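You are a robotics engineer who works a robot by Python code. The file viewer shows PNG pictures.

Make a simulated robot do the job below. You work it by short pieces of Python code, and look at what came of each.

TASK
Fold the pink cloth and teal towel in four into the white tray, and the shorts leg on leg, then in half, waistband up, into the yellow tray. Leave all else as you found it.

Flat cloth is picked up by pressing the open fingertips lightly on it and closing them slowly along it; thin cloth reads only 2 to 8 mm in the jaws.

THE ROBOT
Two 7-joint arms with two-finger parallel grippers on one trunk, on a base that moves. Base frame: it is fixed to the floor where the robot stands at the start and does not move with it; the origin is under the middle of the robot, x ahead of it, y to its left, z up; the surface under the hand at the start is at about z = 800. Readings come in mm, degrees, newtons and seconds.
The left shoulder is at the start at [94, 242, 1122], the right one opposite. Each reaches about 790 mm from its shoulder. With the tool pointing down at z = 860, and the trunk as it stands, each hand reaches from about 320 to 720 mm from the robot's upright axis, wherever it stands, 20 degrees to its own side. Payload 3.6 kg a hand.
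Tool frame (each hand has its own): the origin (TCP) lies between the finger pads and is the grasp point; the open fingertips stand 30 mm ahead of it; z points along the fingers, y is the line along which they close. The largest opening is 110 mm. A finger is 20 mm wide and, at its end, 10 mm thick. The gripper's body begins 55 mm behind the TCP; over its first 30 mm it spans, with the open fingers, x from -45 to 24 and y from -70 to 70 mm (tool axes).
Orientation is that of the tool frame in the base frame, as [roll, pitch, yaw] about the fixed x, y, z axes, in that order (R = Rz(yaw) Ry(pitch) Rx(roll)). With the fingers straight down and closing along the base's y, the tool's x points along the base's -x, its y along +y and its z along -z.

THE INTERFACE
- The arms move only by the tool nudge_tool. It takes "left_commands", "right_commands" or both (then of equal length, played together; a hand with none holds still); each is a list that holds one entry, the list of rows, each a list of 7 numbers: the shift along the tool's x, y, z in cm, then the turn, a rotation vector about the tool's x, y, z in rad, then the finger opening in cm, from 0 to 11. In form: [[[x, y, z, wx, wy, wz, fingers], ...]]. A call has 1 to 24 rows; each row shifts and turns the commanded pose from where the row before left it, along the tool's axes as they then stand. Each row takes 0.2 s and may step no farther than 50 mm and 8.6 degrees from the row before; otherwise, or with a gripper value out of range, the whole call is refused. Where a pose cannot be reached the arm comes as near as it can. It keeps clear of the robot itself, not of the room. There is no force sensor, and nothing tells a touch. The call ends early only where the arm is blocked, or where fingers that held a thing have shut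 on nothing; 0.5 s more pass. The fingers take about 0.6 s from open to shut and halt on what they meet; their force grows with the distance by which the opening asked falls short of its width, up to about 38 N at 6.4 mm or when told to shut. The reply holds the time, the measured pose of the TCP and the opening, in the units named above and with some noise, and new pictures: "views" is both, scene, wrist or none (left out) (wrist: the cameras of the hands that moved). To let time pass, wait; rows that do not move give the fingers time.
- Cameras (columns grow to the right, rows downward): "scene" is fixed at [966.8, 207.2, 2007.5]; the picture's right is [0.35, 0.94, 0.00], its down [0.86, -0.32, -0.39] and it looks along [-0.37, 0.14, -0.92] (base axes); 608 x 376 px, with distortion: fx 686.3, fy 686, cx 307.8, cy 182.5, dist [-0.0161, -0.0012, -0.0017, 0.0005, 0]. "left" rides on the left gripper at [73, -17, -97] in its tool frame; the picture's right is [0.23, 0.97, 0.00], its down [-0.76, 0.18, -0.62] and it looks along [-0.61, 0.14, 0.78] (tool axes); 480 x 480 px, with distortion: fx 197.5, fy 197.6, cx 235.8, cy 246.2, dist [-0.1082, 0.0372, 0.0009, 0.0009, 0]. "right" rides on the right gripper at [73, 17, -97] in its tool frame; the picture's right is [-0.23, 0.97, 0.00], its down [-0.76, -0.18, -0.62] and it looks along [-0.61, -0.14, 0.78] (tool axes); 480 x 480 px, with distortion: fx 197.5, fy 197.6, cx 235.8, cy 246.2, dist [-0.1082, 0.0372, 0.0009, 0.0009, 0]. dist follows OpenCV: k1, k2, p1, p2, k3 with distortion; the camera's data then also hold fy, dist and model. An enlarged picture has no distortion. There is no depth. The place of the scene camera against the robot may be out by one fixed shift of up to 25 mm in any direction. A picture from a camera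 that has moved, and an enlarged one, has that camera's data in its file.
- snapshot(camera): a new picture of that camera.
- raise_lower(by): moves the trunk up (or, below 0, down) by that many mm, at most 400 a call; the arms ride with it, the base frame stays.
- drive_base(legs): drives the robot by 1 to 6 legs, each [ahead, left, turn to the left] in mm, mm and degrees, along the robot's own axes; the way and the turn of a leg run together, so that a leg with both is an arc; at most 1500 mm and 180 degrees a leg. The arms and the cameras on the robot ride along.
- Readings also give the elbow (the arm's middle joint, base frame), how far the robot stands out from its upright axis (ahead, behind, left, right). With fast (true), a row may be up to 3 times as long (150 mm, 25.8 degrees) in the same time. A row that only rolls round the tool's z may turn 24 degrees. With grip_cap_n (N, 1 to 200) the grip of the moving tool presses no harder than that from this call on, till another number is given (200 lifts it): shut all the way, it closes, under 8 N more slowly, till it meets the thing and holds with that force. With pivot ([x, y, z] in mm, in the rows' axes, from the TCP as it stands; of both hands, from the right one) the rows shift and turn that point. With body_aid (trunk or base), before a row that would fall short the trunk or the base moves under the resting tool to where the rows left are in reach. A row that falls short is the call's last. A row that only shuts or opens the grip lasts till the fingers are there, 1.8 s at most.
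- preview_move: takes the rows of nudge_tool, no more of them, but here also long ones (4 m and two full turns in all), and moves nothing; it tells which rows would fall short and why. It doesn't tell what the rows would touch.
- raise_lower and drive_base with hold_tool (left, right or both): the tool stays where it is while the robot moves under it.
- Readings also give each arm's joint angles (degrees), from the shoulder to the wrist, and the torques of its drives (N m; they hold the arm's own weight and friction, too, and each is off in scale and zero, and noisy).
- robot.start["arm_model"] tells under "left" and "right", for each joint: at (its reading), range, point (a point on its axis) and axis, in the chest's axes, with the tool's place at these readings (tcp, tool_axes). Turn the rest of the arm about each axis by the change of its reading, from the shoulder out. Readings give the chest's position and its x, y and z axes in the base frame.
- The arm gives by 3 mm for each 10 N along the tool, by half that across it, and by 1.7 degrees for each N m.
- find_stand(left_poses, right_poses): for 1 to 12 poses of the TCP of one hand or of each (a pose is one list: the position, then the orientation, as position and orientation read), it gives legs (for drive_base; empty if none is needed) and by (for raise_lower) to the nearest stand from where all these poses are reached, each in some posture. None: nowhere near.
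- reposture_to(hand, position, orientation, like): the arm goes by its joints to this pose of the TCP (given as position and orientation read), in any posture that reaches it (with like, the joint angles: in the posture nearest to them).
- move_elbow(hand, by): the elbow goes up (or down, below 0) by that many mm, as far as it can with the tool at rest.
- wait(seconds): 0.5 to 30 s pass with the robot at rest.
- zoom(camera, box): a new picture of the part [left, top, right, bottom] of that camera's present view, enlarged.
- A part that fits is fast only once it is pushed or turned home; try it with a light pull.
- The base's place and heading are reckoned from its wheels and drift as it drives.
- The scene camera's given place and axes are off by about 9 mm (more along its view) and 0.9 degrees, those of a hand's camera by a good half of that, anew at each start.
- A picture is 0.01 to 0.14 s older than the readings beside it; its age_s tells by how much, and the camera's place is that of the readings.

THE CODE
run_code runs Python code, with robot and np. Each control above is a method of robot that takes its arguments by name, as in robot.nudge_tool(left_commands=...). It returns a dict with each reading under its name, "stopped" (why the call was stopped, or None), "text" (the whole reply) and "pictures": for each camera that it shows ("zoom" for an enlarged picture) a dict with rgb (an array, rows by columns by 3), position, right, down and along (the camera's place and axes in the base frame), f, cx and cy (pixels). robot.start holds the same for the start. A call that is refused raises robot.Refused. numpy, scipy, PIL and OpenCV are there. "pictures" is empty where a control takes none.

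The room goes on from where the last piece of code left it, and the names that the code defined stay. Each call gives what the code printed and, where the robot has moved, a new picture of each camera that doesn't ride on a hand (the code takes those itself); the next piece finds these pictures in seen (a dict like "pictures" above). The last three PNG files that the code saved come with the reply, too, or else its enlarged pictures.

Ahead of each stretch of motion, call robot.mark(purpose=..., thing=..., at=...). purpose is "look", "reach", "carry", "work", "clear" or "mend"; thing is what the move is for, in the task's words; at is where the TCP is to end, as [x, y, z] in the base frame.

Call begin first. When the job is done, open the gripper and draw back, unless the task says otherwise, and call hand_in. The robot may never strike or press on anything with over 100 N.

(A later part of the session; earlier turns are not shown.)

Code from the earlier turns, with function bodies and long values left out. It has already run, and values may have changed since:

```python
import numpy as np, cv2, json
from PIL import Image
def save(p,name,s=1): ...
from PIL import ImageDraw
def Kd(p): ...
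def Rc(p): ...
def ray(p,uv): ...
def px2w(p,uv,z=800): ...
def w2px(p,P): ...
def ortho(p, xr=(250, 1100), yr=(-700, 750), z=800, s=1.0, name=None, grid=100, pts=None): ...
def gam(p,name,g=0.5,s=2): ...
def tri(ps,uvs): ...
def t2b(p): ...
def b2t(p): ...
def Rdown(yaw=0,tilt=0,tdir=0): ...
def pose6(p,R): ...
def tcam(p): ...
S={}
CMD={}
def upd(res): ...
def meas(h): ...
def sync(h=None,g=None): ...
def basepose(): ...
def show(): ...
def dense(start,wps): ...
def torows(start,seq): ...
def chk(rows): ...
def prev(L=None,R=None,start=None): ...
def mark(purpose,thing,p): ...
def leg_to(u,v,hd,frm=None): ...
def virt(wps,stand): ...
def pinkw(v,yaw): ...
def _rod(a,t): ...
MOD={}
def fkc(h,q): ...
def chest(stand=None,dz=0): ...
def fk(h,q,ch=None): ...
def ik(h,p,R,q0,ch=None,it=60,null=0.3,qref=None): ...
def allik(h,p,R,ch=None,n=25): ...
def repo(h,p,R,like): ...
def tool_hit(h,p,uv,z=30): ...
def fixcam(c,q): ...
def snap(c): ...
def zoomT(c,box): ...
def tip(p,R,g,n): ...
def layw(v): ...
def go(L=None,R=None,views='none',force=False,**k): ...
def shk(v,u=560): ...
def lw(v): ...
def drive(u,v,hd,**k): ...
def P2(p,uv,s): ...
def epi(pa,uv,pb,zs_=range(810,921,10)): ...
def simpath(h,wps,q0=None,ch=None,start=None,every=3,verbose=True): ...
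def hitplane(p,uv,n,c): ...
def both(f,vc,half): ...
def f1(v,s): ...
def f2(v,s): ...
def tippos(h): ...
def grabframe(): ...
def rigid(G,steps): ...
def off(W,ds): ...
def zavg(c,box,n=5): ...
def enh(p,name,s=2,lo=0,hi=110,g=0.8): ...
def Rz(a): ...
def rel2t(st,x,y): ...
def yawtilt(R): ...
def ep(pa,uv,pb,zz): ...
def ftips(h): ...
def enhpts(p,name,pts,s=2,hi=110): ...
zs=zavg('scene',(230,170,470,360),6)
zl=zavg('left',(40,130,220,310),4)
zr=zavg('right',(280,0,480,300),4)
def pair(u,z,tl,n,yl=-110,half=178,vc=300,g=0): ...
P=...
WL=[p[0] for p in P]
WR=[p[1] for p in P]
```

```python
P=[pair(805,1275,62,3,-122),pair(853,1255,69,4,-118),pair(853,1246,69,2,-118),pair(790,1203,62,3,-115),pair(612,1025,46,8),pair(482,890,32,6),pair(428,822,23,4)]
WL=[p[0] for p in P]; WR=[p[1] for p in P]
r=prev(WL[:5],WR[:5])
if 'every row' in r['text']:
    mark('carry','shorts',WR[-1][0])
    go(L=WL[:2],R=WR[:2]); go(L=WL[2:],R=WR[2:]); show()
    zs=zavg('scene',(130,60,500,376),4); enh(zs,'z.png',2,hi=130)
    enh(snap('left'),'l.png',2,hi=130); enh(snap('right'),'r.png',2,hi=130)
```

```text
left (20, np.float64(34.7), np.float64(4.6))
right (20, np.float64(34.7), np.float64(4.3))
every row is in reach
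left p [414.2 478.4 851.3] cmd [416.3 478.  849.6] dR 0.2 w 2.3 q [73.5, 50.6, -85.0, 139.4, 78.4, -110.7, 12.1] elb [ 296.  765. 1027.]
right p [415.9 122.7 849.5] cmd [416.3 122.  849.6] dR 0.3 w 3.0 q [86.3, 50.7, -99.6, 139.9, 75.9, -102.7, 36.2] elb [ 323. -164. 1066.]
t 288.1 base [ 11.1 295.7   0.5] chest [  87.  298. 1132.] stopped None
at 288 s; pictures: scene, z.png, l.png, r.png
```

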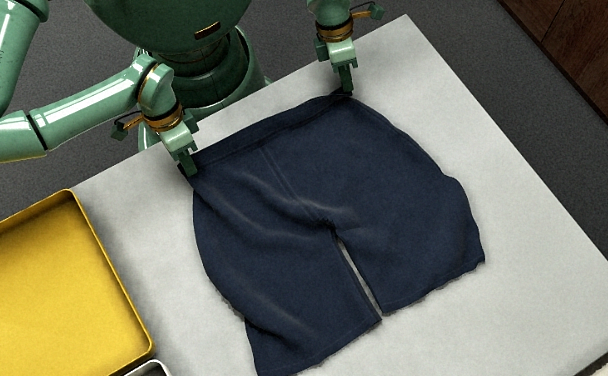

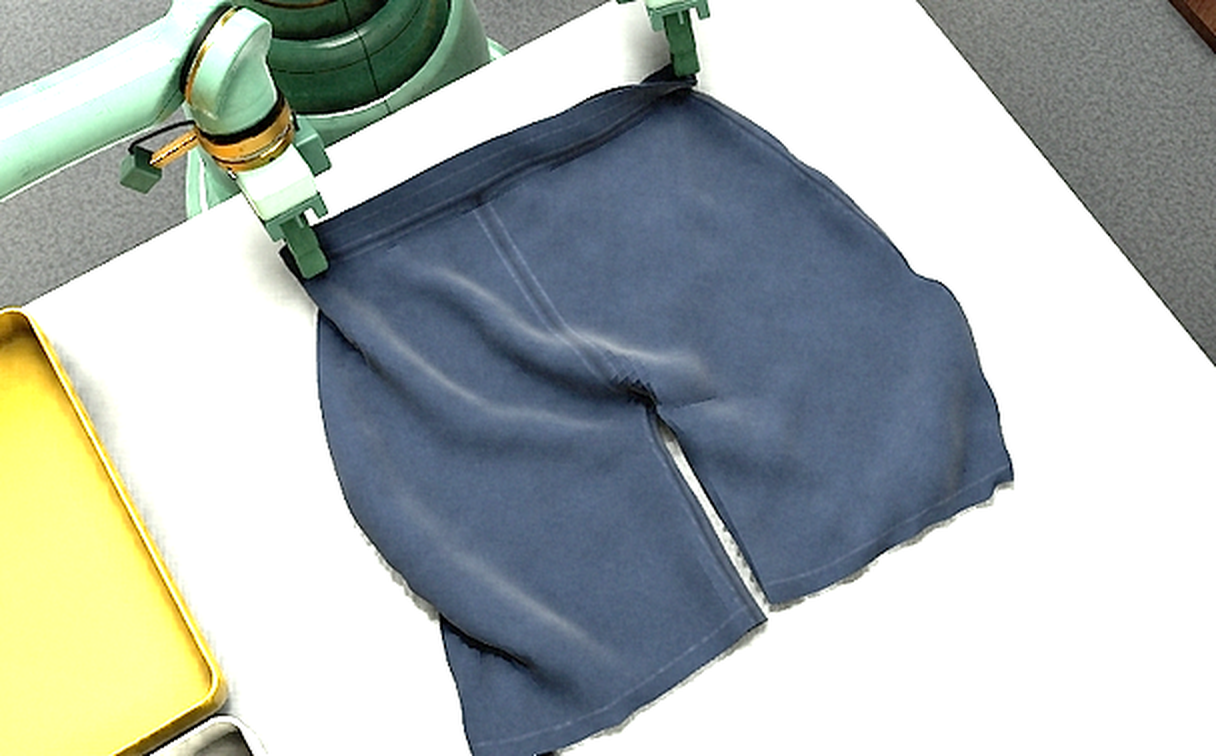

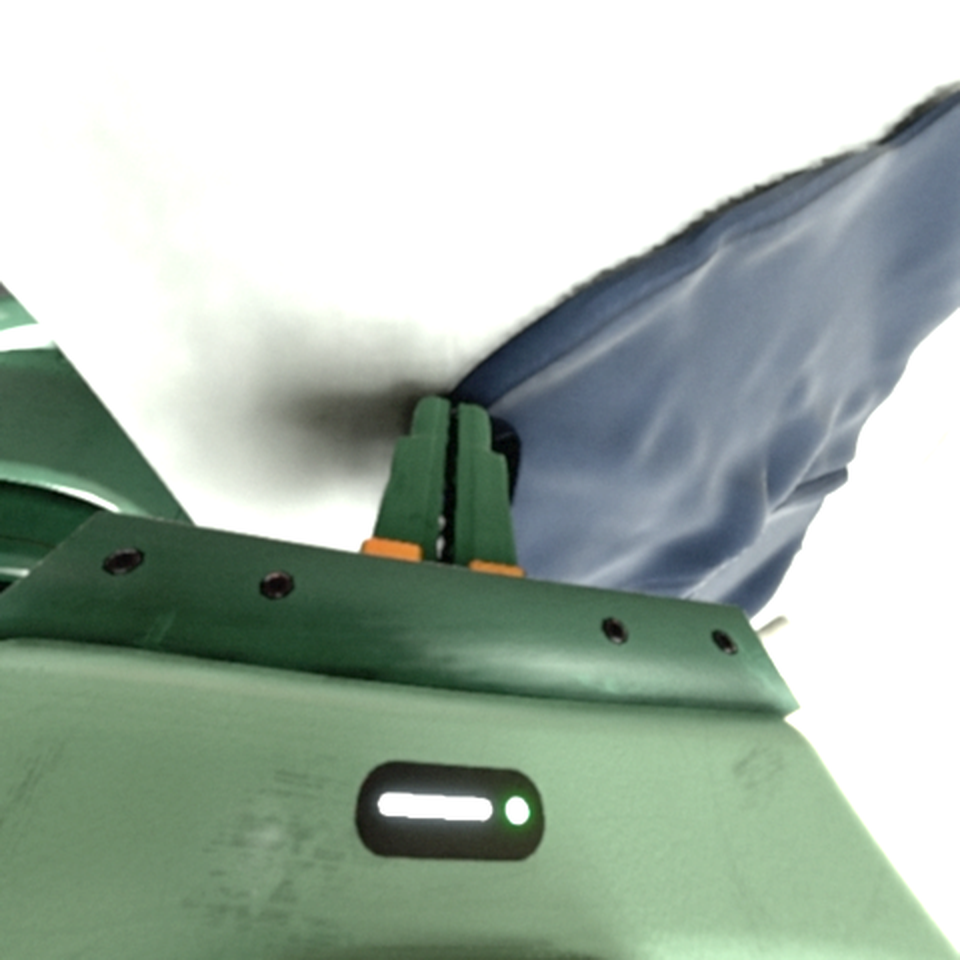

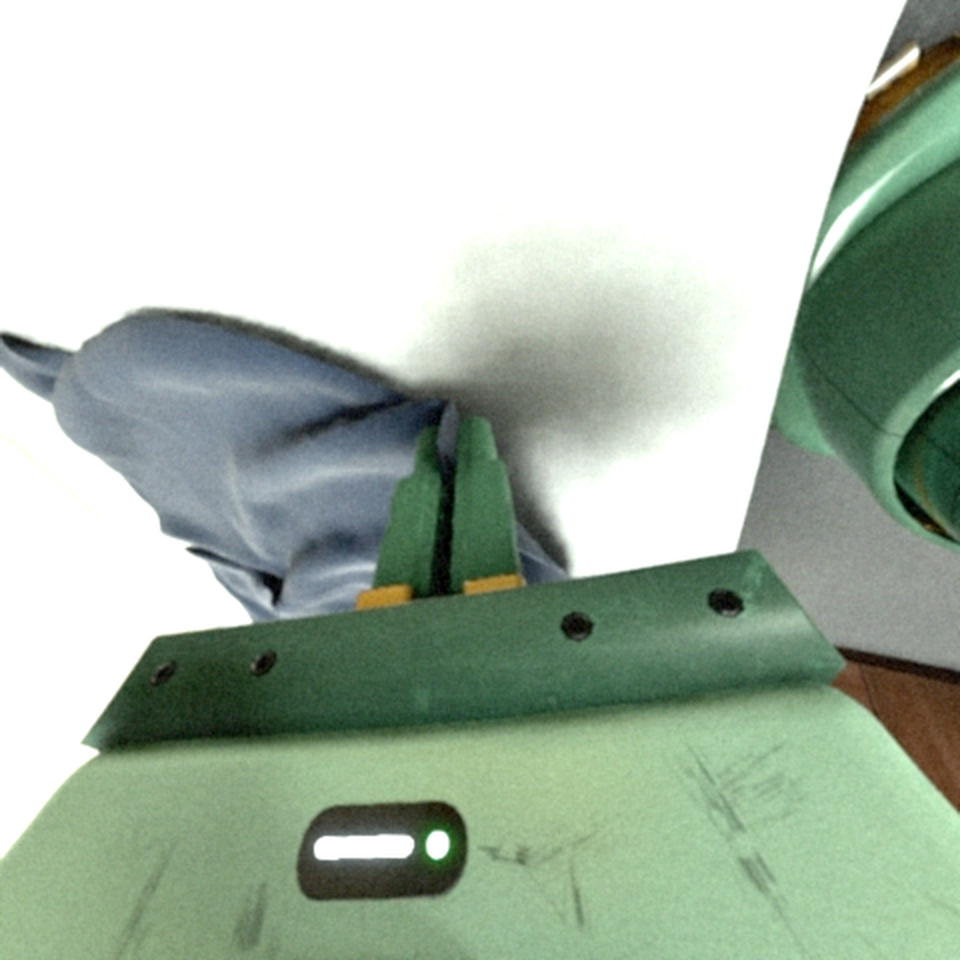

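```python
def mosaic(boxes,xr,yr,z,s,name,n=4,hi=110,grid=50,pts=None):
    acc=None
    for b in boxes:
        p=zavg('scene',b,n)
        xs=np.arange(xr[1],xr[0],-1/s); ys=np.arange(yr[1],yr[0],-1/s); X,Y=np.meshgrid(xs,ys,indexing='ij')
        uv=w2px(p,np.c_[X.ravel(),Y.ravel(),np.full(X.size,z)]).astype(np.float32); U=uv[:,0].reshape(X.shape); V=uv[:,1].reshape(X.shape)
        im=cv2.remap(p['rgb'].astype(np.float32),U,V,cv2.INTER_CUBIC); H,W_=p['rgb'].shape[:2]
        w=np.clip(np.minimum(np.minimum(U-2,W_-3-U),np.minimum(V-2,H-3-V)),0,60)
        acc=[im*w[...,None],w] if acc is None else [acc[0]+im*w[...,None],acc[1]+w]
    im=acc[0]/np.maximum(acc[1],1e-6)[...,None]
    a=(np.clip(im/hi,0,1)**0.8*255).astype(np.uint8); I=Image.fromarray(a); D=ImageDraw.Draw(I,'RGBA')
    for x in range(int(np.ceil(xr[0]/grid))*grid,int(xr[1]),grid):
        v=(xr[1]-x)*s; D.line([(0,v),(I.width,v)],fill=(255,0,0,45)); D.text((2,v+1),str(x),fill=(200,0,0,255))
    for y in range(int(np.ceil(yr[0]/grid))*grid,int(yr[1]),grid):
        u=(yr[1]-y)*s; D.line([(u,0),(u,I.height)],fill=(255,0,0,45)); D.text((u+2,2),str(y),fill=(200,0,0,255))
    if pts is not None:
        for q in pts:
            u=(yr[1]-q[1])*s; v=(xr[1]-q[0])*s; D.ellipse([u-3,v-3,u+3,v+3],outline=(255,0,0,255))
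    I.save(name); return im
BX=[(160,70,400,220),(290,70,530,220),(160,160,400,310),(290,160,530,310),(160,227,400,376),(290,227,530,376)]
im=mosaic(BX,(350,920),(0,600),808,1.8,'o.png',hi=100)
zz=zavg('scene',(300,60,400,140),6); enh(zz,'z.png',1.6,hi=100)
```

```text
at 288 s; pictures: o.png, z.png
```

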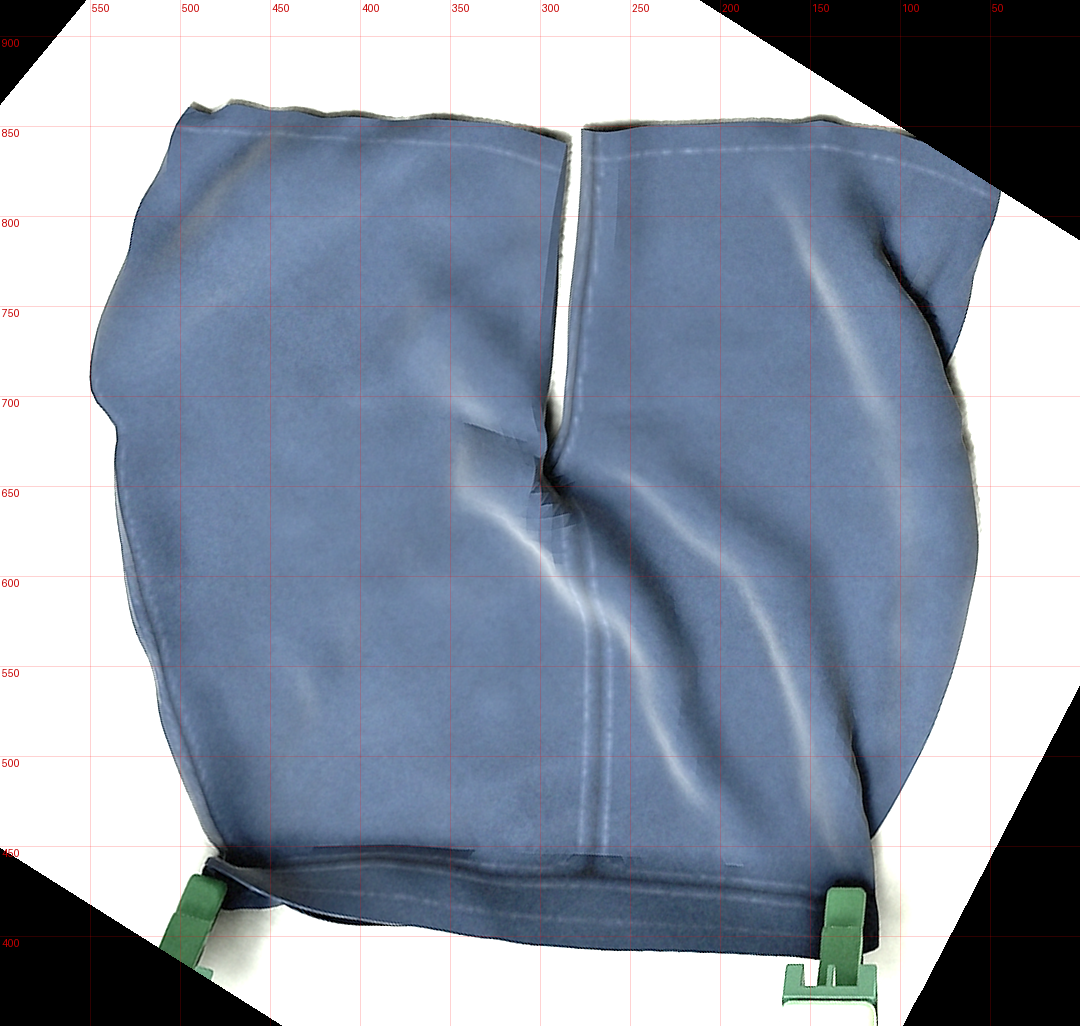

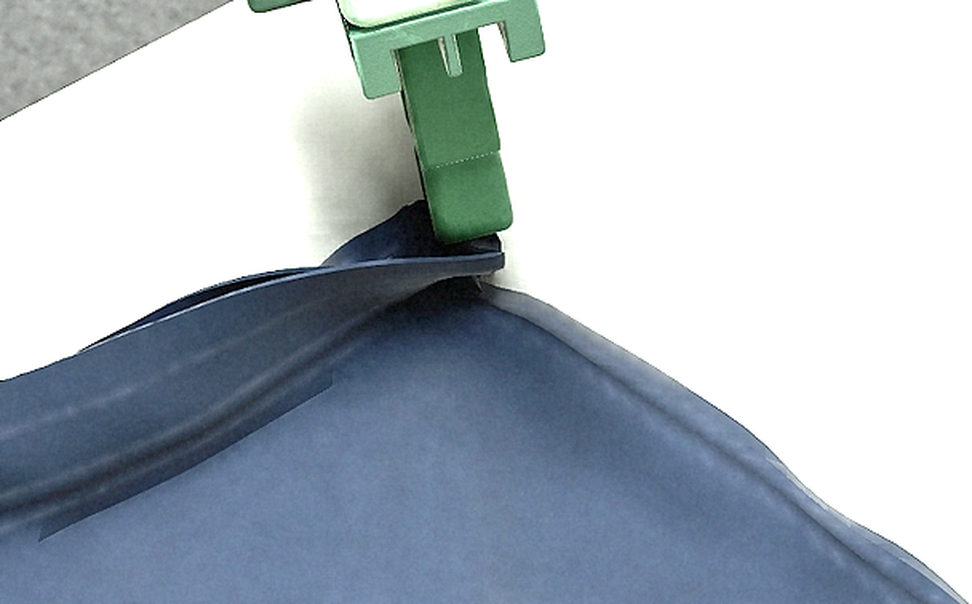

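```python
zz=zavg('scene',(405,165,525,305),10); enh(zz,'z.png',2,hi=90)
zl=zavg('left',(340,0,480,140),8); enh(zl,'l.png',2,hi=120)
zz2=zavg('scene',(210,285,330,376),8); enh(zz2,'z2.png',1.6,hi=90)
```

```text
at 288 s; pictures: z.png, l.png, z2.png
```

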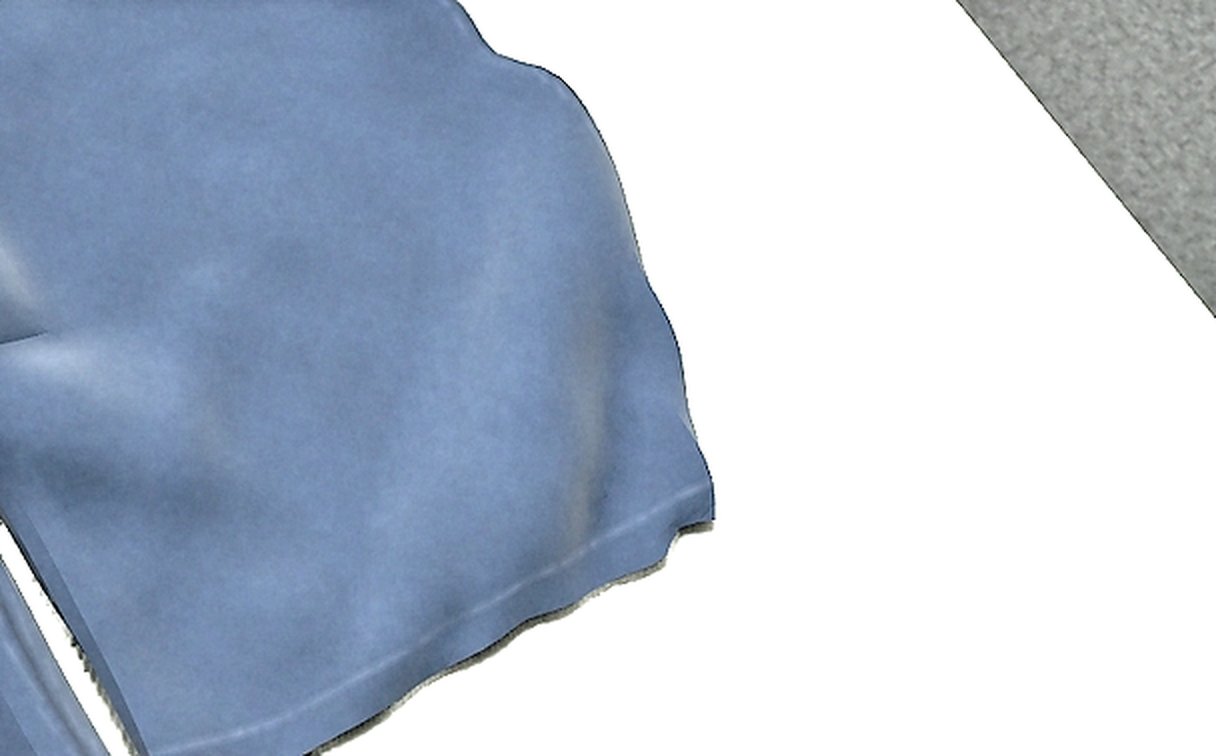

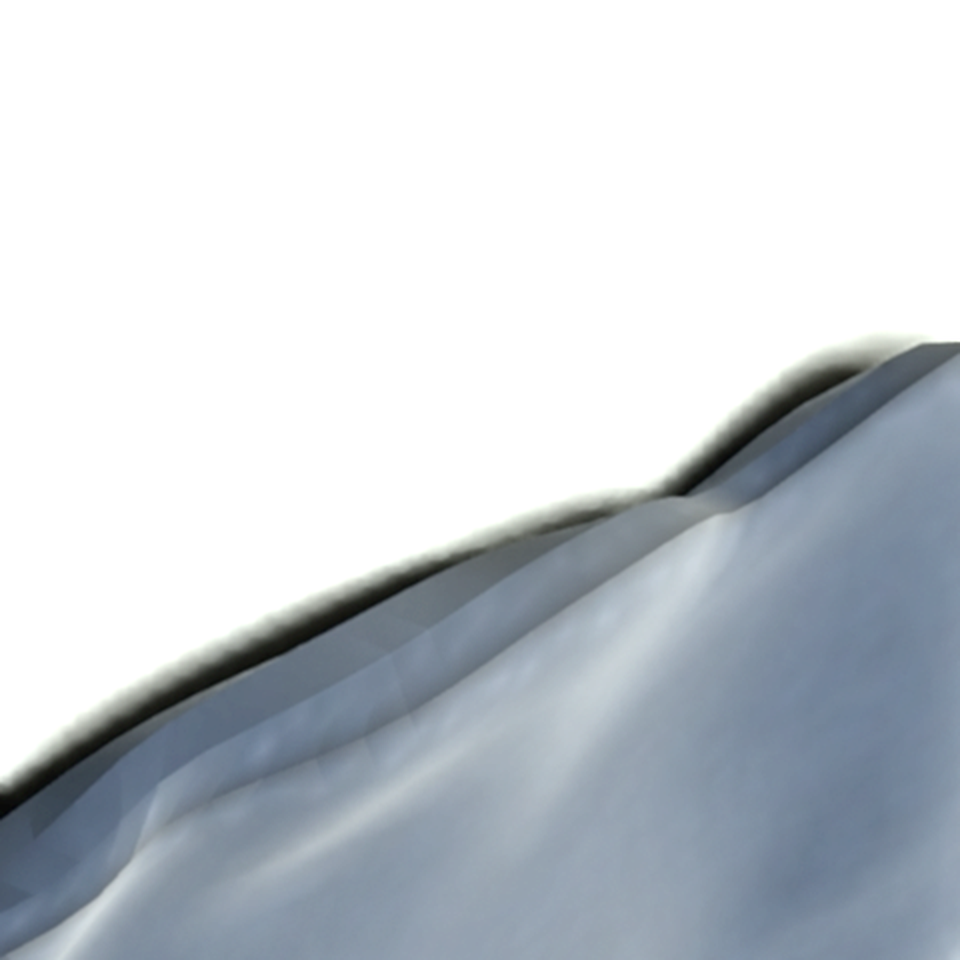

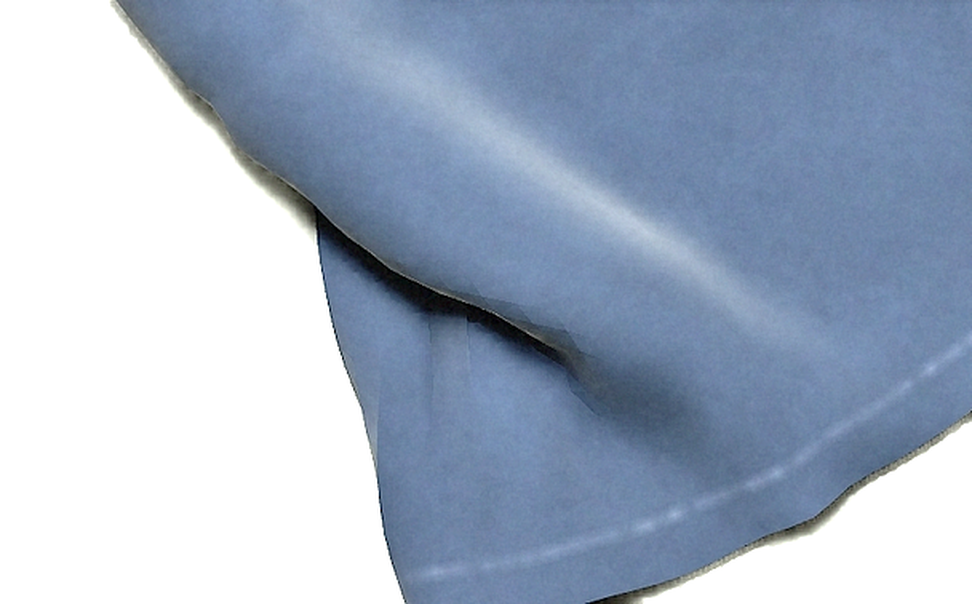

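```python
qL0=np.array(S['left_joint angles'],float); qR0=np.array(S['right_joint angles'],float)
def mg(h,q): rg=MOD[h]['rg']; return np.minimum(q-rg[:,0],rg[:,1]-q).min()
def evalp(h,poses,q,ch):
    out=[]
    for P,R in poses:
        q,e,el=ik(h,np.array(P,float)-30*R[:,2],R,q,ch,it=70,null=0.2); out.append((round(e),round(mg(h,q)),int(np.argmin(np.minimum(q-MOD[h]['rg'][:,0],MOD[h]['rg'][:,1]-q)))+1))
    return out
for st in [(150,430,-45),(150,350,-45),(150,350,-35),(150,280,-30),(120,450,-50),(150,250,-20),(150,450,-60),(100,400,-40)]:
    ch=chest(st); ym=min(230,250+st[2])
    r=evalp('right',[((428,122,822),Rdown(90,15,0)),((428,140,1000),Rdown(150,25,0)),((428,250,920),Rdown(185,15,0)),((428,300,815),Rdown(ym,15,20)),((428,350,815),Rdown(ym,15,20))],qR0,ch)
    l=evalp('left',[((700,300,950),Rdown(-140,15,0)),((805,62,800),Rdown(-190,15,-10)),((825,130,1050),Rdown(-185,35,-20)),((835,400,815),Rdown(-180,25,-60))],qL0,ch)
    print(st,'R',r,'L',l)
```

```text
(150, 430, -45) R [(0, 22, 4), (0, 12, 4), (0, 19, 4), (0, 23, 2), (0, 14, 2)] L [(0, 23, 4), (0, 23, 4), (0, 53, 6), (0, 41, 4)]
(150, 350, -45) R [(0, 21, 4), (0, 12, 4), (0, 12, 2), (0, 8, 2), (17, 2, 2)] L [(0, 12, 4), (0, 51, 2), (0, 46, 4), (0, 40, 4)]
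(150, 350, -35) R [(0, 12, 4), (0, 3, 4), (0, 17, 4), (0, 15, 2), (0, 7, 2)] L [(0, 21, 4), (0, 29, 2), (0, 55, 2), (0, 46, 4)]
(150, 280, -30) R [(0, 11, 4), (0, 4, 4), (0, 9, 2), (0, 6, 2), (39, 2, 2)] L [(0, 18, 4), (0, 36, 2), (0, 51, 4), (0, 50, 4)]
(120, 450, -50) R [(0, 35, 4), (0, 25, 4), (0, 23, 2), (0, 19, 2), (0, 11, 2)] L [(0, 27, 4), (12, 20, 4), (0, 52, 6), (0, 47, 4)]
(150, 250, -20) R [(0, 5, 4), (18, 2, 4), (0, 10, 2), (0, 8, 2), (24, 2, 2)] L [(0, 25, 4), (0, 22, 2), (0, 47, 2), (0, 51, 7)]
(150, 450, -60) R [(0, 33, 2), (0, 28, 4), (0, 16, 2), (0, 13, 2), (0, 6, 2)] L [(0, 13, 4), (0, 57, 4), (0, 48, 6), (0, 35, 4)]
(100, 400, -40) R [(0, 27, 4), (0, 18, 4), (0, 23, 2), (0, 19, 2), (0, 10, 2)] L [(0, 33, 4), (33, 19, 4), (0, 52, 2), (0, 57, 4)]
at 288 s; pictures: none, as the robot has not moved
```

```python
mark('clear','shorts',(640,486,965))
go(L=[tip((422,480,816),Rdown(-110,24,0),0,1),tip((416,484,818),Rdown(-110,23,0),28,2),tip((420,490,880),Rdown(-112,20,0),40,2),tip((650,486,935),Rdown(-140,15,10),46,7)])
show()
im=mosaic([(160,70,400,220),(290,70,530,220)],(350,600),(0,600),808,1.8,'o.png',hi=100)
enh(snap('left'),'l.png',2,hi=130)
```

```text
Traceback (most recent call last):
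  File "code129", line 2, in <module>
    go(L=[tip((422,480,816),Rdown(-110,24,0),0,1),tip((416,484,818),Rdown(-110,23,0),28,2),tip((420,490,880),Rdown(-112,20,0),40,2),tip((650,486,935),Rdown(-140,15,10),46,7)])
    ~~^^^^^^^^^^^^^^^^^^^^^^^^^^^^^^^^^^^^^^^^^^^^^^^^^^^^^^^^^^^^^^^^^^^^^^^^^^^^^^^^^^^^^^^^^^^^^^^^^^^^^^^^^^^^^^^^^^^^^^^^^^^^^^^^^^^^^^^^^^^^^^^^^^^^^^^^^^^^^^^^^^^^^^^^^
  File "code19", line 7, in go
    c=chk(torows(CMD[h],s)); assert k.get('fast') or (c[1]<=50 and c[2]<=8.6),(h,c)
                                    ^^^^^^^^^^^^^^^^^^^^^^^^^^^^^^^^^^^^^^^^^
AssertionError: ('left', (12, np.float64(54.2), np.float64(4.1)))
at 288 s; pictures: none, as the robot has not moved
```

```python
W=[tip((424,480,817),Rdown(-110,23,0),0,1),tip((418,484,818),Rdown(-110,21,0),28,2),tip((424,490,885),Rdown(-112,16,0),40,3),tip((650,486,935),Rdown(-140,15,10),46,7)]
go(L=W)
show()
im=mosaic([(160,70,400,220),(290,70,530,220)],(350,600),(0,600),808,1.8,'o.png',hi=100)
enh(snap('left'),'l.png',2,hi=130)
```

```text
Traceback (most recent call last):
  File "code130", line 2, in <module>
    go(L=W)
    ~~^^^^^
  File "code19", line 7, in go
    c=chk(torows(CMD[h],s)); assert k.get('fast') or (c[1]<=50 and c[2]<=8.6),(h,c)
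                                    ^^^^^^^^^^^^^^^^^^^^^^^^^^^^^^^^^^^^^^^^^
AssertionError: ('left', (13, np.float64(51.0), np.float64(4.1)))
at 288 s; pictures: none, as the robot has not moved
```

```python
W[-1]=tip((650,486,935),Rdown(-140,15,10),46,9)
go(L=W)
show()
im=mosaic([(160,70,400,220),(290,70,530,220)],(350,600),(0,600),808,1.8,'o.png',hi=100)
enh(snap('left'),'l.png',2,hi=130)
```

```text
left p [639.8 485.4 965.2] cmd [642.4 484.7 964. ] dR 0.4 w 46.0 q [92.4, 29.1, -69.5, 82.0, 106.9, -119.0, -52.7] elb [ 387.  671. 1084.]
right p [415.7 122.6 850. ] cmd [416.3 122.  849.6] dR 0.4 w 3.0 q [87.6, 50.9, -99.1, 141.0, 77.5, -103.7, 37.0] elb [ 326. -165. 1063.]
t 291.6 base [ 11.2 295.7   0.6] chest [  90.  298. 1126.] stopped None
at 292 s; pictures: scene, o.png, l.png
```

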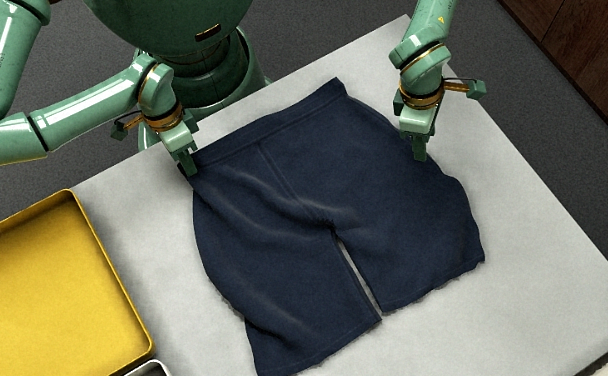

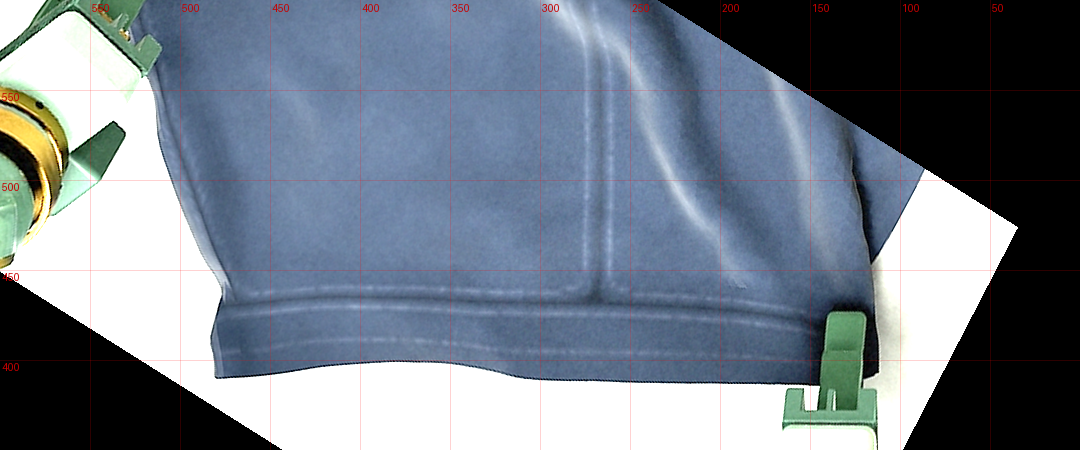

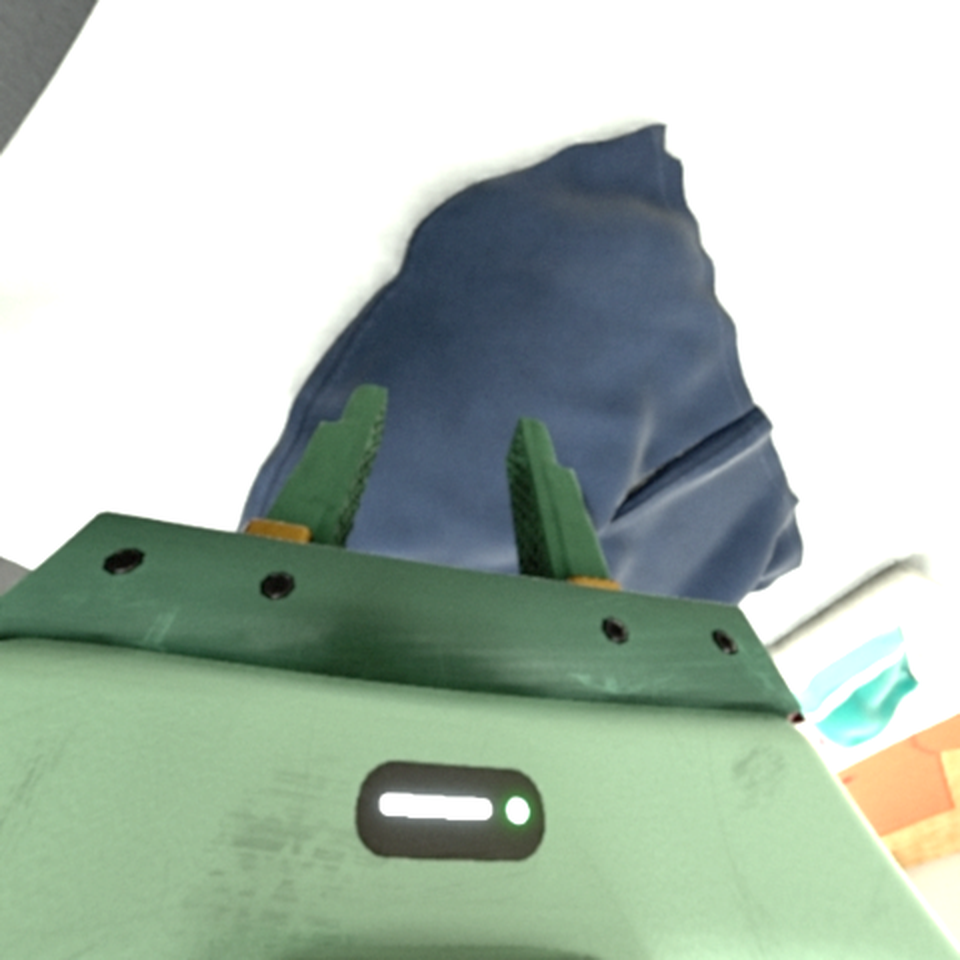

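```python
zl=zavg('left',(185,30,375,190),10); enh(zl,'l.png',2,hi=110)
for a in [(668,125),(680,160),(410,240),(480,185),(570,148)]:
    pass
zl2=zavg('left',(300,45,360,105),10); enh(zl2,'l2.png',1.6,hi=110)
```

```text
at 292 s; pictures: l.png, l2.png
```

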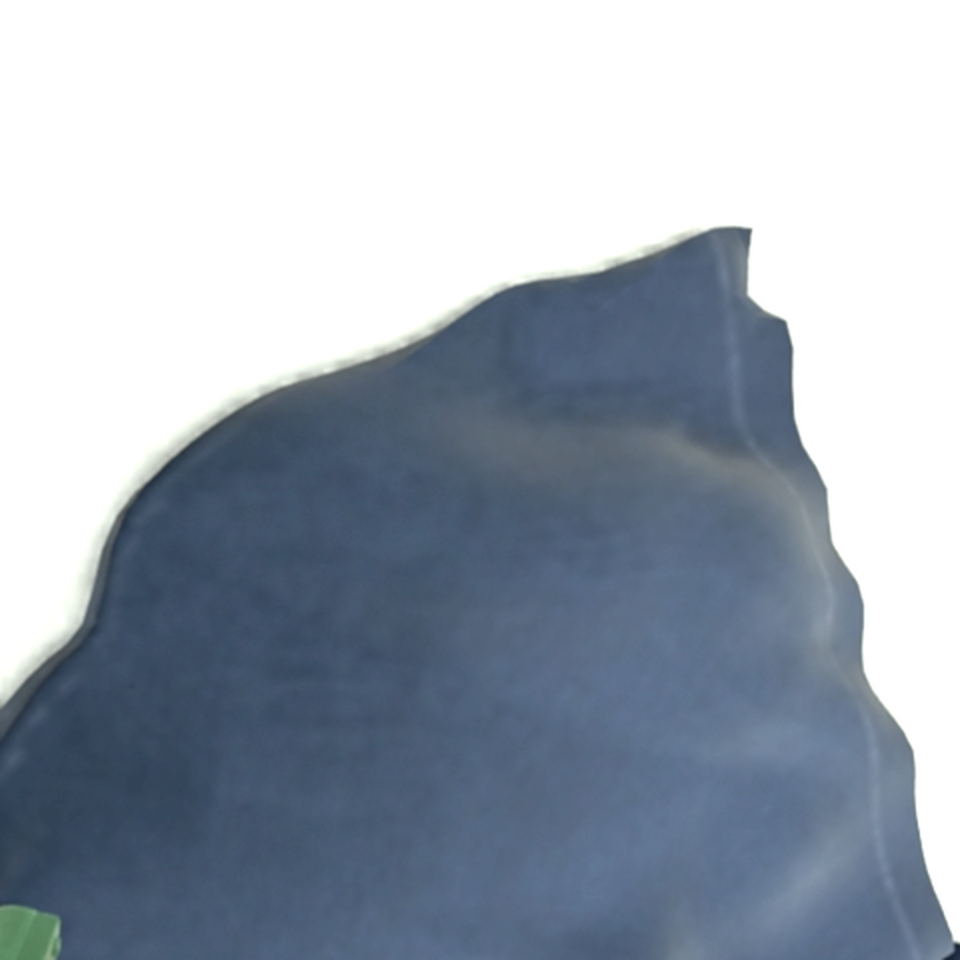

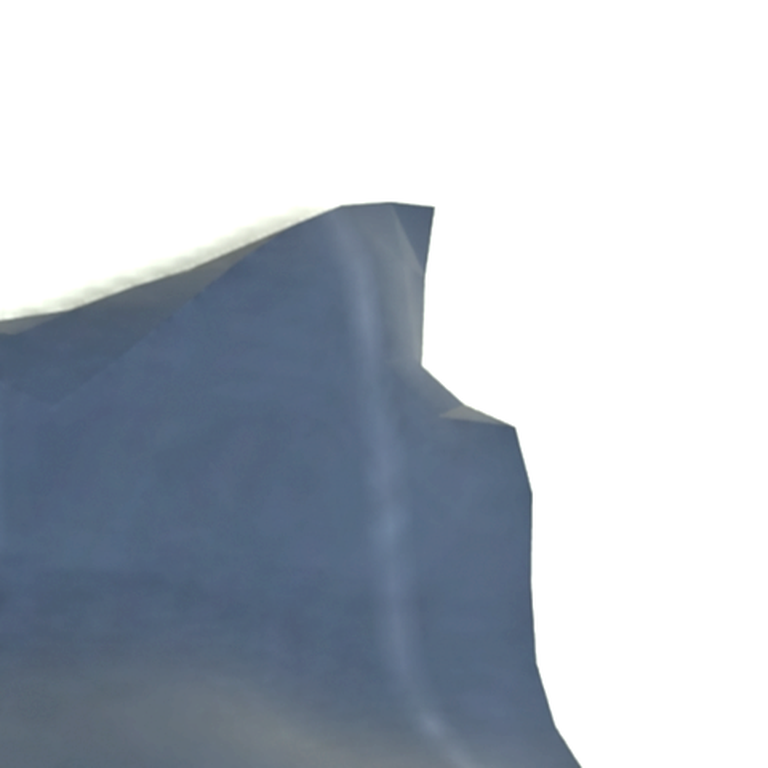

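```python
mark('reach','shorts',(735,125,965))
drive(140,440,-45,hold_tool='right'); CMD['right'][2]=0; show()
print(S['stands out'])
pl=snap('left'); enh(pl,'l.png',2,hi=130)
im=mosaic(BX,(350,920),(0,600),808,1.8,'o.png',hi=100,pts=[tippos('right'),tippos('left')])
```

```text
left p [710.  121.2 964.5] cmd [710.  121.2 964.5] dR 0.0 w 46.0 q [92.2, 29.1, -69.5, 82.3, 106.4, -118.7, -52.6] elb [ 665.  432. 1083.]
right p [411.  115.2 849.9] cmd [411.  115.2 849.9] dR 0.0 w 3.0 q [86.8, 30.8, -94.6, 125.5, 79.2, -87.0, -10.9] elb [ 133.  -92. 1046.]
t 298.7 base [134.4 433.8 -44.5] chest [ 190.  381. 1126.] stopped None
[670.0, 320.0, 450.0, 440.0]
at 299 s; pictures: scene, l.png, o.png
```

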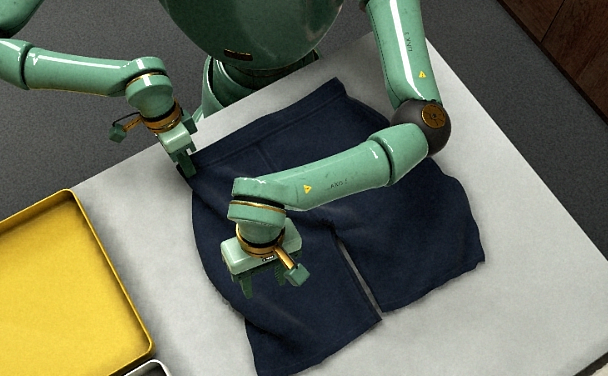

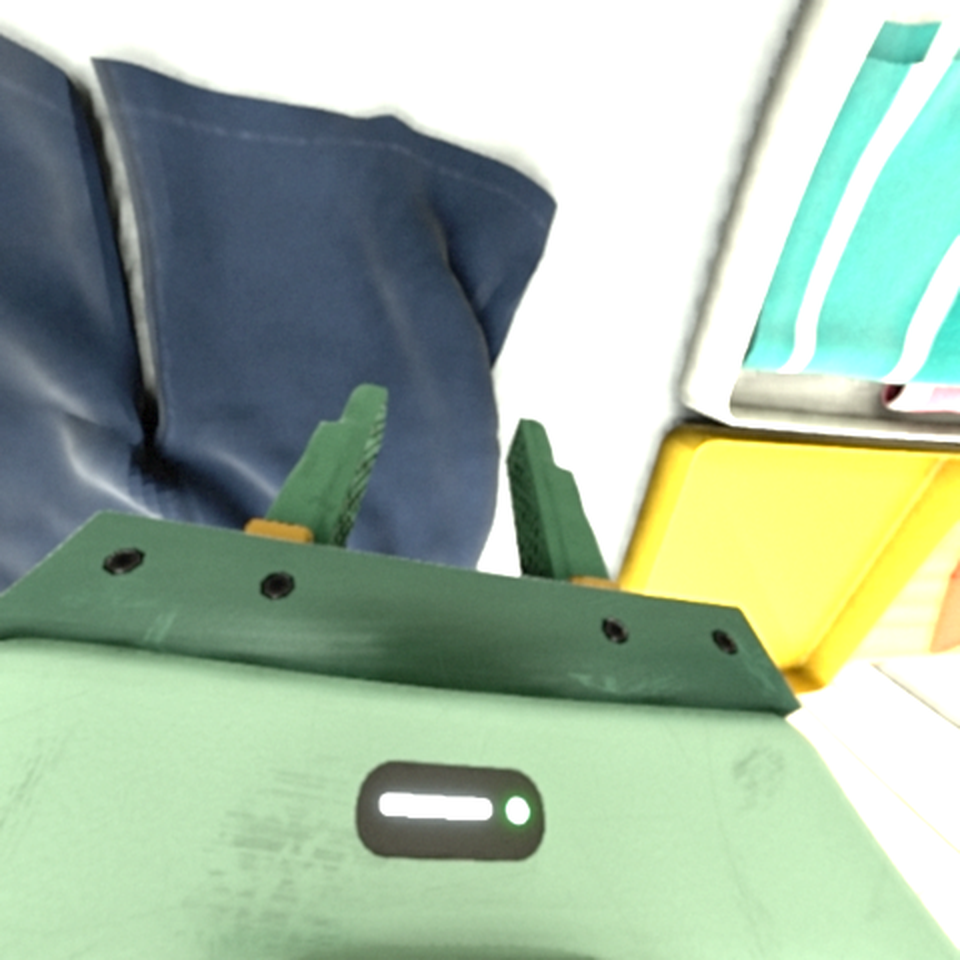

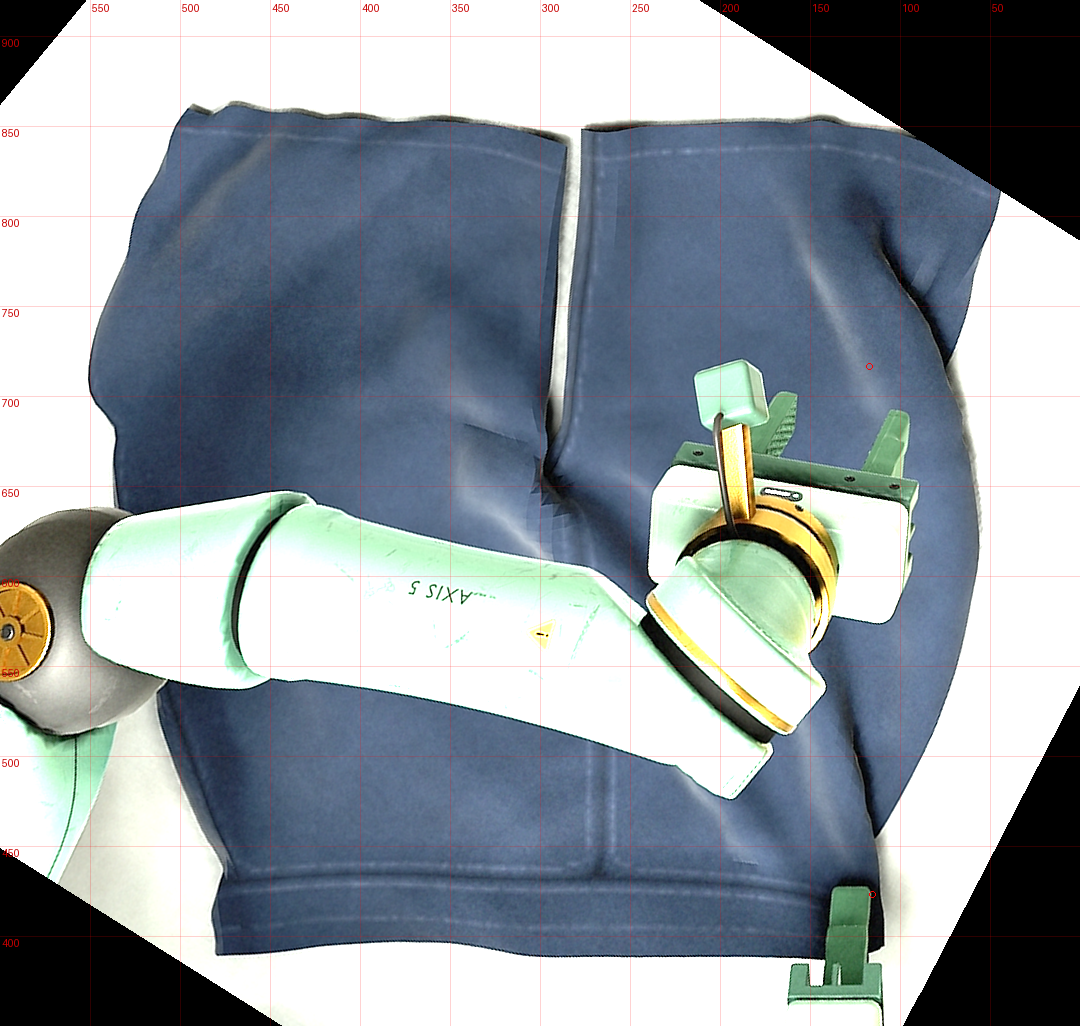

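```python
zl=zavg('left',(170,50,330,210),8); enh(zl,'l.png',2,hi=110)
for a in [(556,205),(495,360),(385,116),(93,59),(150,440)]: print(a,px2w(pl,[P2(pl,a,2)],804)[0].round())
def orth2(p,xr,yr,z,s,name,hi=110,grid=25,pts=None):
    q=dict(p); q['rgb']=(np.clip(p['rgb'].astype(float)/hi,0,1)**0.8*255).astype(np.uint8); ortho(q,xr,yr,z,s,name=name,grid=grid,pts=pts)
orth2(zl,(700,880),(0,180),804,5,'o.png')
```

```text
(556, 205) [818.  46. 804.]
(495, 360) [723.  70. 804.]
(385, 116) [844. 147. 804.]
(93, 59) [836. 273. 804.]
(150, 440) [656. 294. 804.]
at 299 s; pictures: l.png, o.png
```

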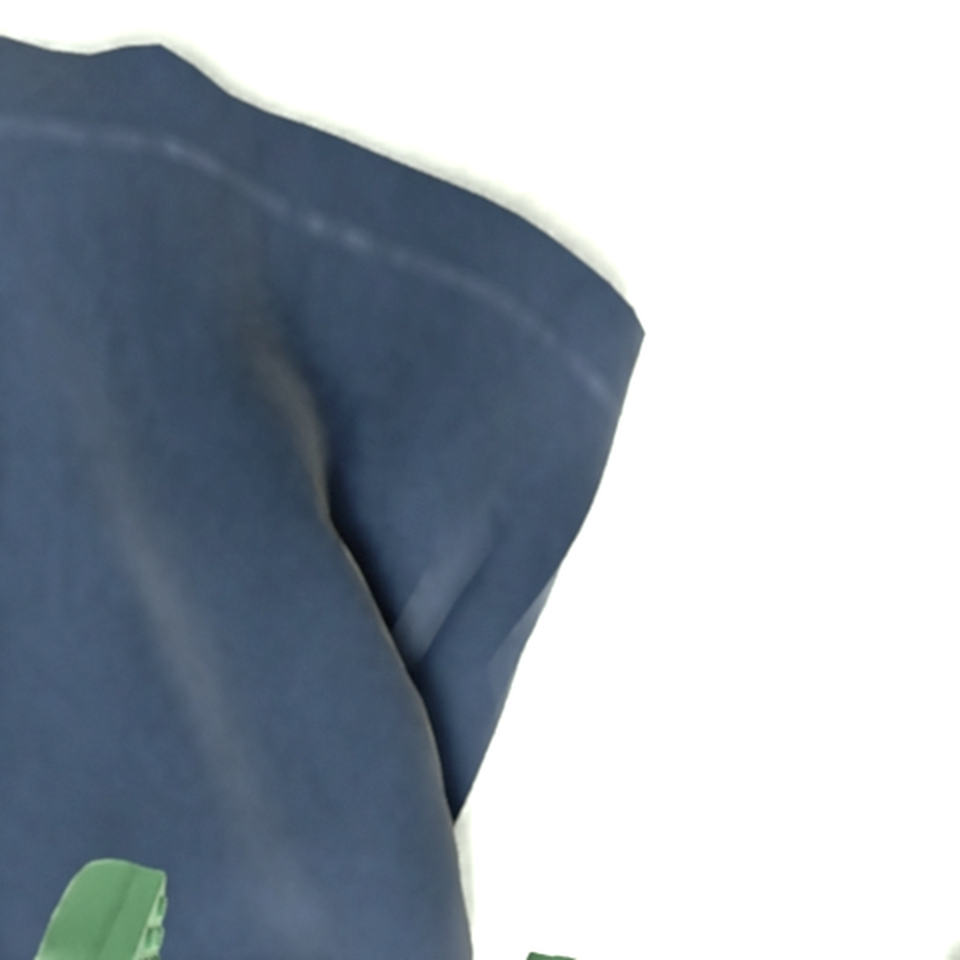

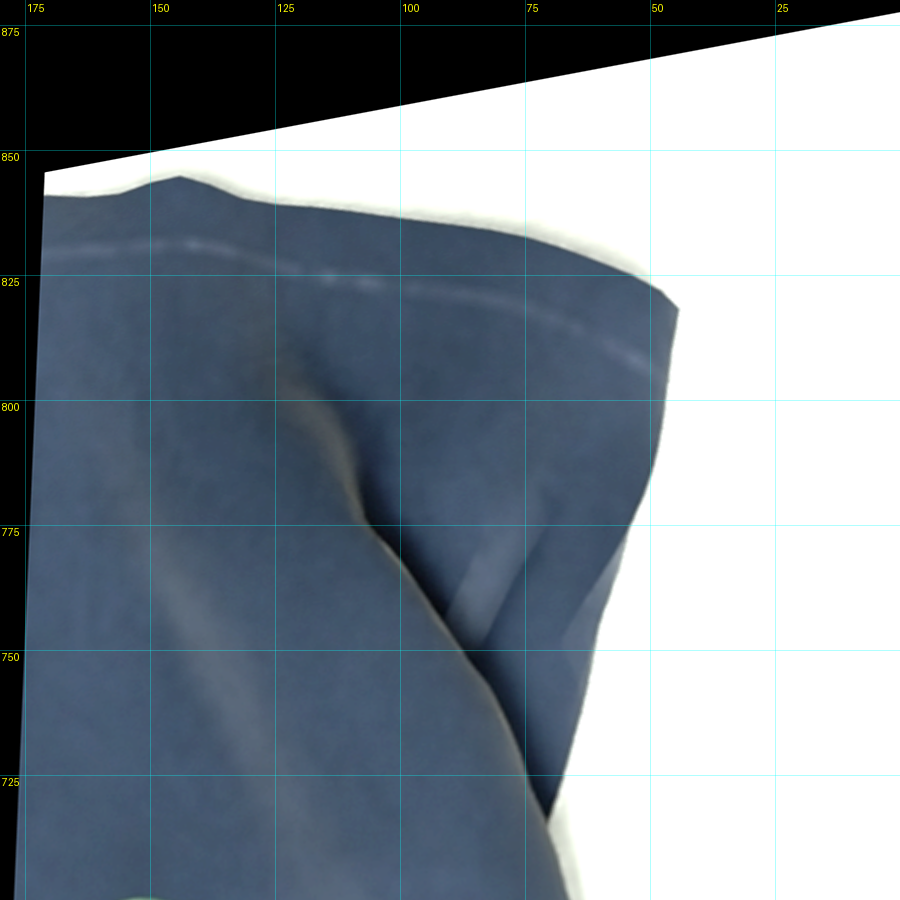

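```python
qL0=np.array(S['left_joint angles'],float); qR0=np.array(S['right_joint angles'],float); ch=chest()
for yaw in (-280,-100):
  for tl in (5,10,15,20):
    print(yaw,tl,evalp('left',[((760,80,880),Rdown((yaw-185)/2,12,-70)),((793,56,800),Rdown(yaw,tl,-100)),((815,130,1040),Rdown(yaw+5,35,-60)),((830,400,815),Rdown(yaw+10,32,-90))],qL0,ch))
for endv in (300,330,360):
  WR=[tip((423,130,900),Rdown(115,24,0),0,4),tip((423,150,1000),Rdown(150,25,0),0,5),tip((423,(150+endv)/2,915),Rdown(180,20,0),0,5),tip((423,endv,820),Rdown(205,15,10),0,5)]
  simpath('right',WR); prev(None,WR)
```

```text
-280 5 [(0, 43, 2), (121, 2, 7), (872, 2, 1), (1222, 2, 1)]
-280 10 [(0, 43, 2), (125, 2, 7), (886, 2, 1), (1213, 2, 1)]
-280 15 [(0, 43, 2), (100, 2, 7), (0, 7, 7), (52, 2, 6)]
-280 20 [(0, 43, 2), (121, 2, 7), (0, 7, 7), (52, 2, 6)]
-100 5 [(0, 44, 2), (43, 19, 4), (0, 62, 6), (0, 44, 5)]
-100 10 [(0, 44, 2), (30, 19, 4), (0, 63, 6), (0, 44, 5)]
-100 15 [(0, 44, 2), (18, 19, 4), (0, 62, 6), (0, 44, 5)]
-100 20 [(0, 44, 2), (5, 14, 4), (0, 63, 4), (0, 43, 5)]
   right 3 [411. 130. 927.] [ 96.  29. -88. 130.  93. -95. -28.] e0 el [ 150.  -94. 1092.] mg 14
   right 8 [ 410.  150. 1027.] [112.  26. -83. 129. 112. -97. -59.] e0 el [ 163.  -85. 1176.] mg 15
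   right 13 [413. 225. 943.] [106.  10. -93. 128. 102. -97. -75.] e0 el [ 238.  -42. 1141.] mg 16
   right 18 [415. 299. 849.] [  90.   -3. -100.  118.   91.  -99.  -95.] e0 el [ 280.   15. 1052.] mg 20
right (19, np.float64(28.5), np.float64(7.0))
every row is in reach
   right 3 [411. 130. 927.] [ 96.  29. -88. 130.  93. -95. -28.] e0 el [ 150.  -94. 1092.] mg 14
   right 8 [ 410.  150. 1027.] [112.  26. -83. 129. 112. -97. -59.] e0 el [ 163.  -85. 1176.] mg 15
   right 13 [413. 240. 943.] [107.   7. -93. 128. 102. -97. -72.] e0 el [ 249.  -31. 1146.] mg 16
   right 18 [415. 329. 849.] [  90.   -8. -101.  116.   92. -100.  -92.] e0 el [ 297.   40. 1051.] mg 15
right (19, np.float64(31.1), np.float64(7.0))
right hand would fall short: row 18, 19 (row 18: the arm would meet the robot's body; short by 23.0 mm and 4.0 degrees; the last pose is in reach with the trunk moved by 50.0 mm; with body_aid the robot looks for a place from which the rows are in reach)
   right 3 [411. 130. 927.] [ 96.  29. -88. 130.  93. -95. -28.] e0 el [ 150.  -94. 1092.] mg 14
   right 8 [ 410.  150. 1027.] [112.  26. -83. 129. 112. -97. -59.] e0 el [ 163.  -85. 1176.] mg 15
   right 13 [413. 255. 943.] [107.   4. -94. 127. 102. -96. -70.] e0 el [ 260.  -20. 1150.] mg 17
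   right 18 [415. 359. 849.] [  89.  -14. -101.  114.   92. -102.  -88.] e0 el [ 310.   67. 1048.] mg 9
right (19, np.float64(33.9), np.float64(7.0))
right hand would fall short: row 17, 18, 19 (row 17: the arm would meet the robot's body; short by 28.0 mm and 5.0 degrees; the last pose is in reach with the trunk moved by 100.0 mm; with body_aid the robot looks for a place from which the rows are in reach)
at 299 s; pictures: scene
```

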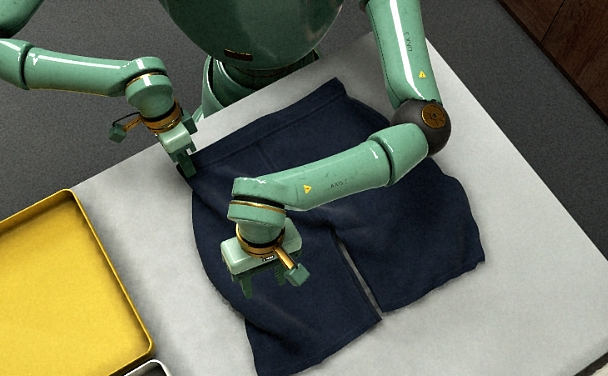

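```python
for yaw,td in ((-90,-88),(-85,-83)):
  for tl in (12,15,18,21):
    R_=Rdown(yaw,tl,td)
    r=robot.preview_move(left_commands=[torows(CMD['left'],dense(CMD['left'],[tip((785,65,860),R_,54,13),tip((795,56,798),R_,54,3)]))])
    print(yaw,tl,r['text'][:150])
```

```text
-90 12 left hand would fall short: row 15, 16 (row 15: the arm is stretched; short by 12.0 mm and 0.0 degrees; the last pose is in reach with the trunk moved
-90 15 left hand would fall short: row 16 (row 16: the arm is stretched; short by 11.0 mm and 0.0 degrees; the last pose is in reach with the trunk moved by 
-90 18 every row is in reach
-90 21 every row is in reach
-85 12 left hand would fall short: row 15, 16 (row 15: the arm is stretched; short by 6.0 mm and 0.0 degrees; the last pose is in reach with the trunk moved 
-85 15 left hand would fall short: row 16 (row 16: the arm is stretched; short by 5.0 mm and 0.0 degrees; the last pose is in reach with the trunk moved by -
-85 18 every row is in reach
-85 21 every row is in reach
at 299 s; pictures: scene
```

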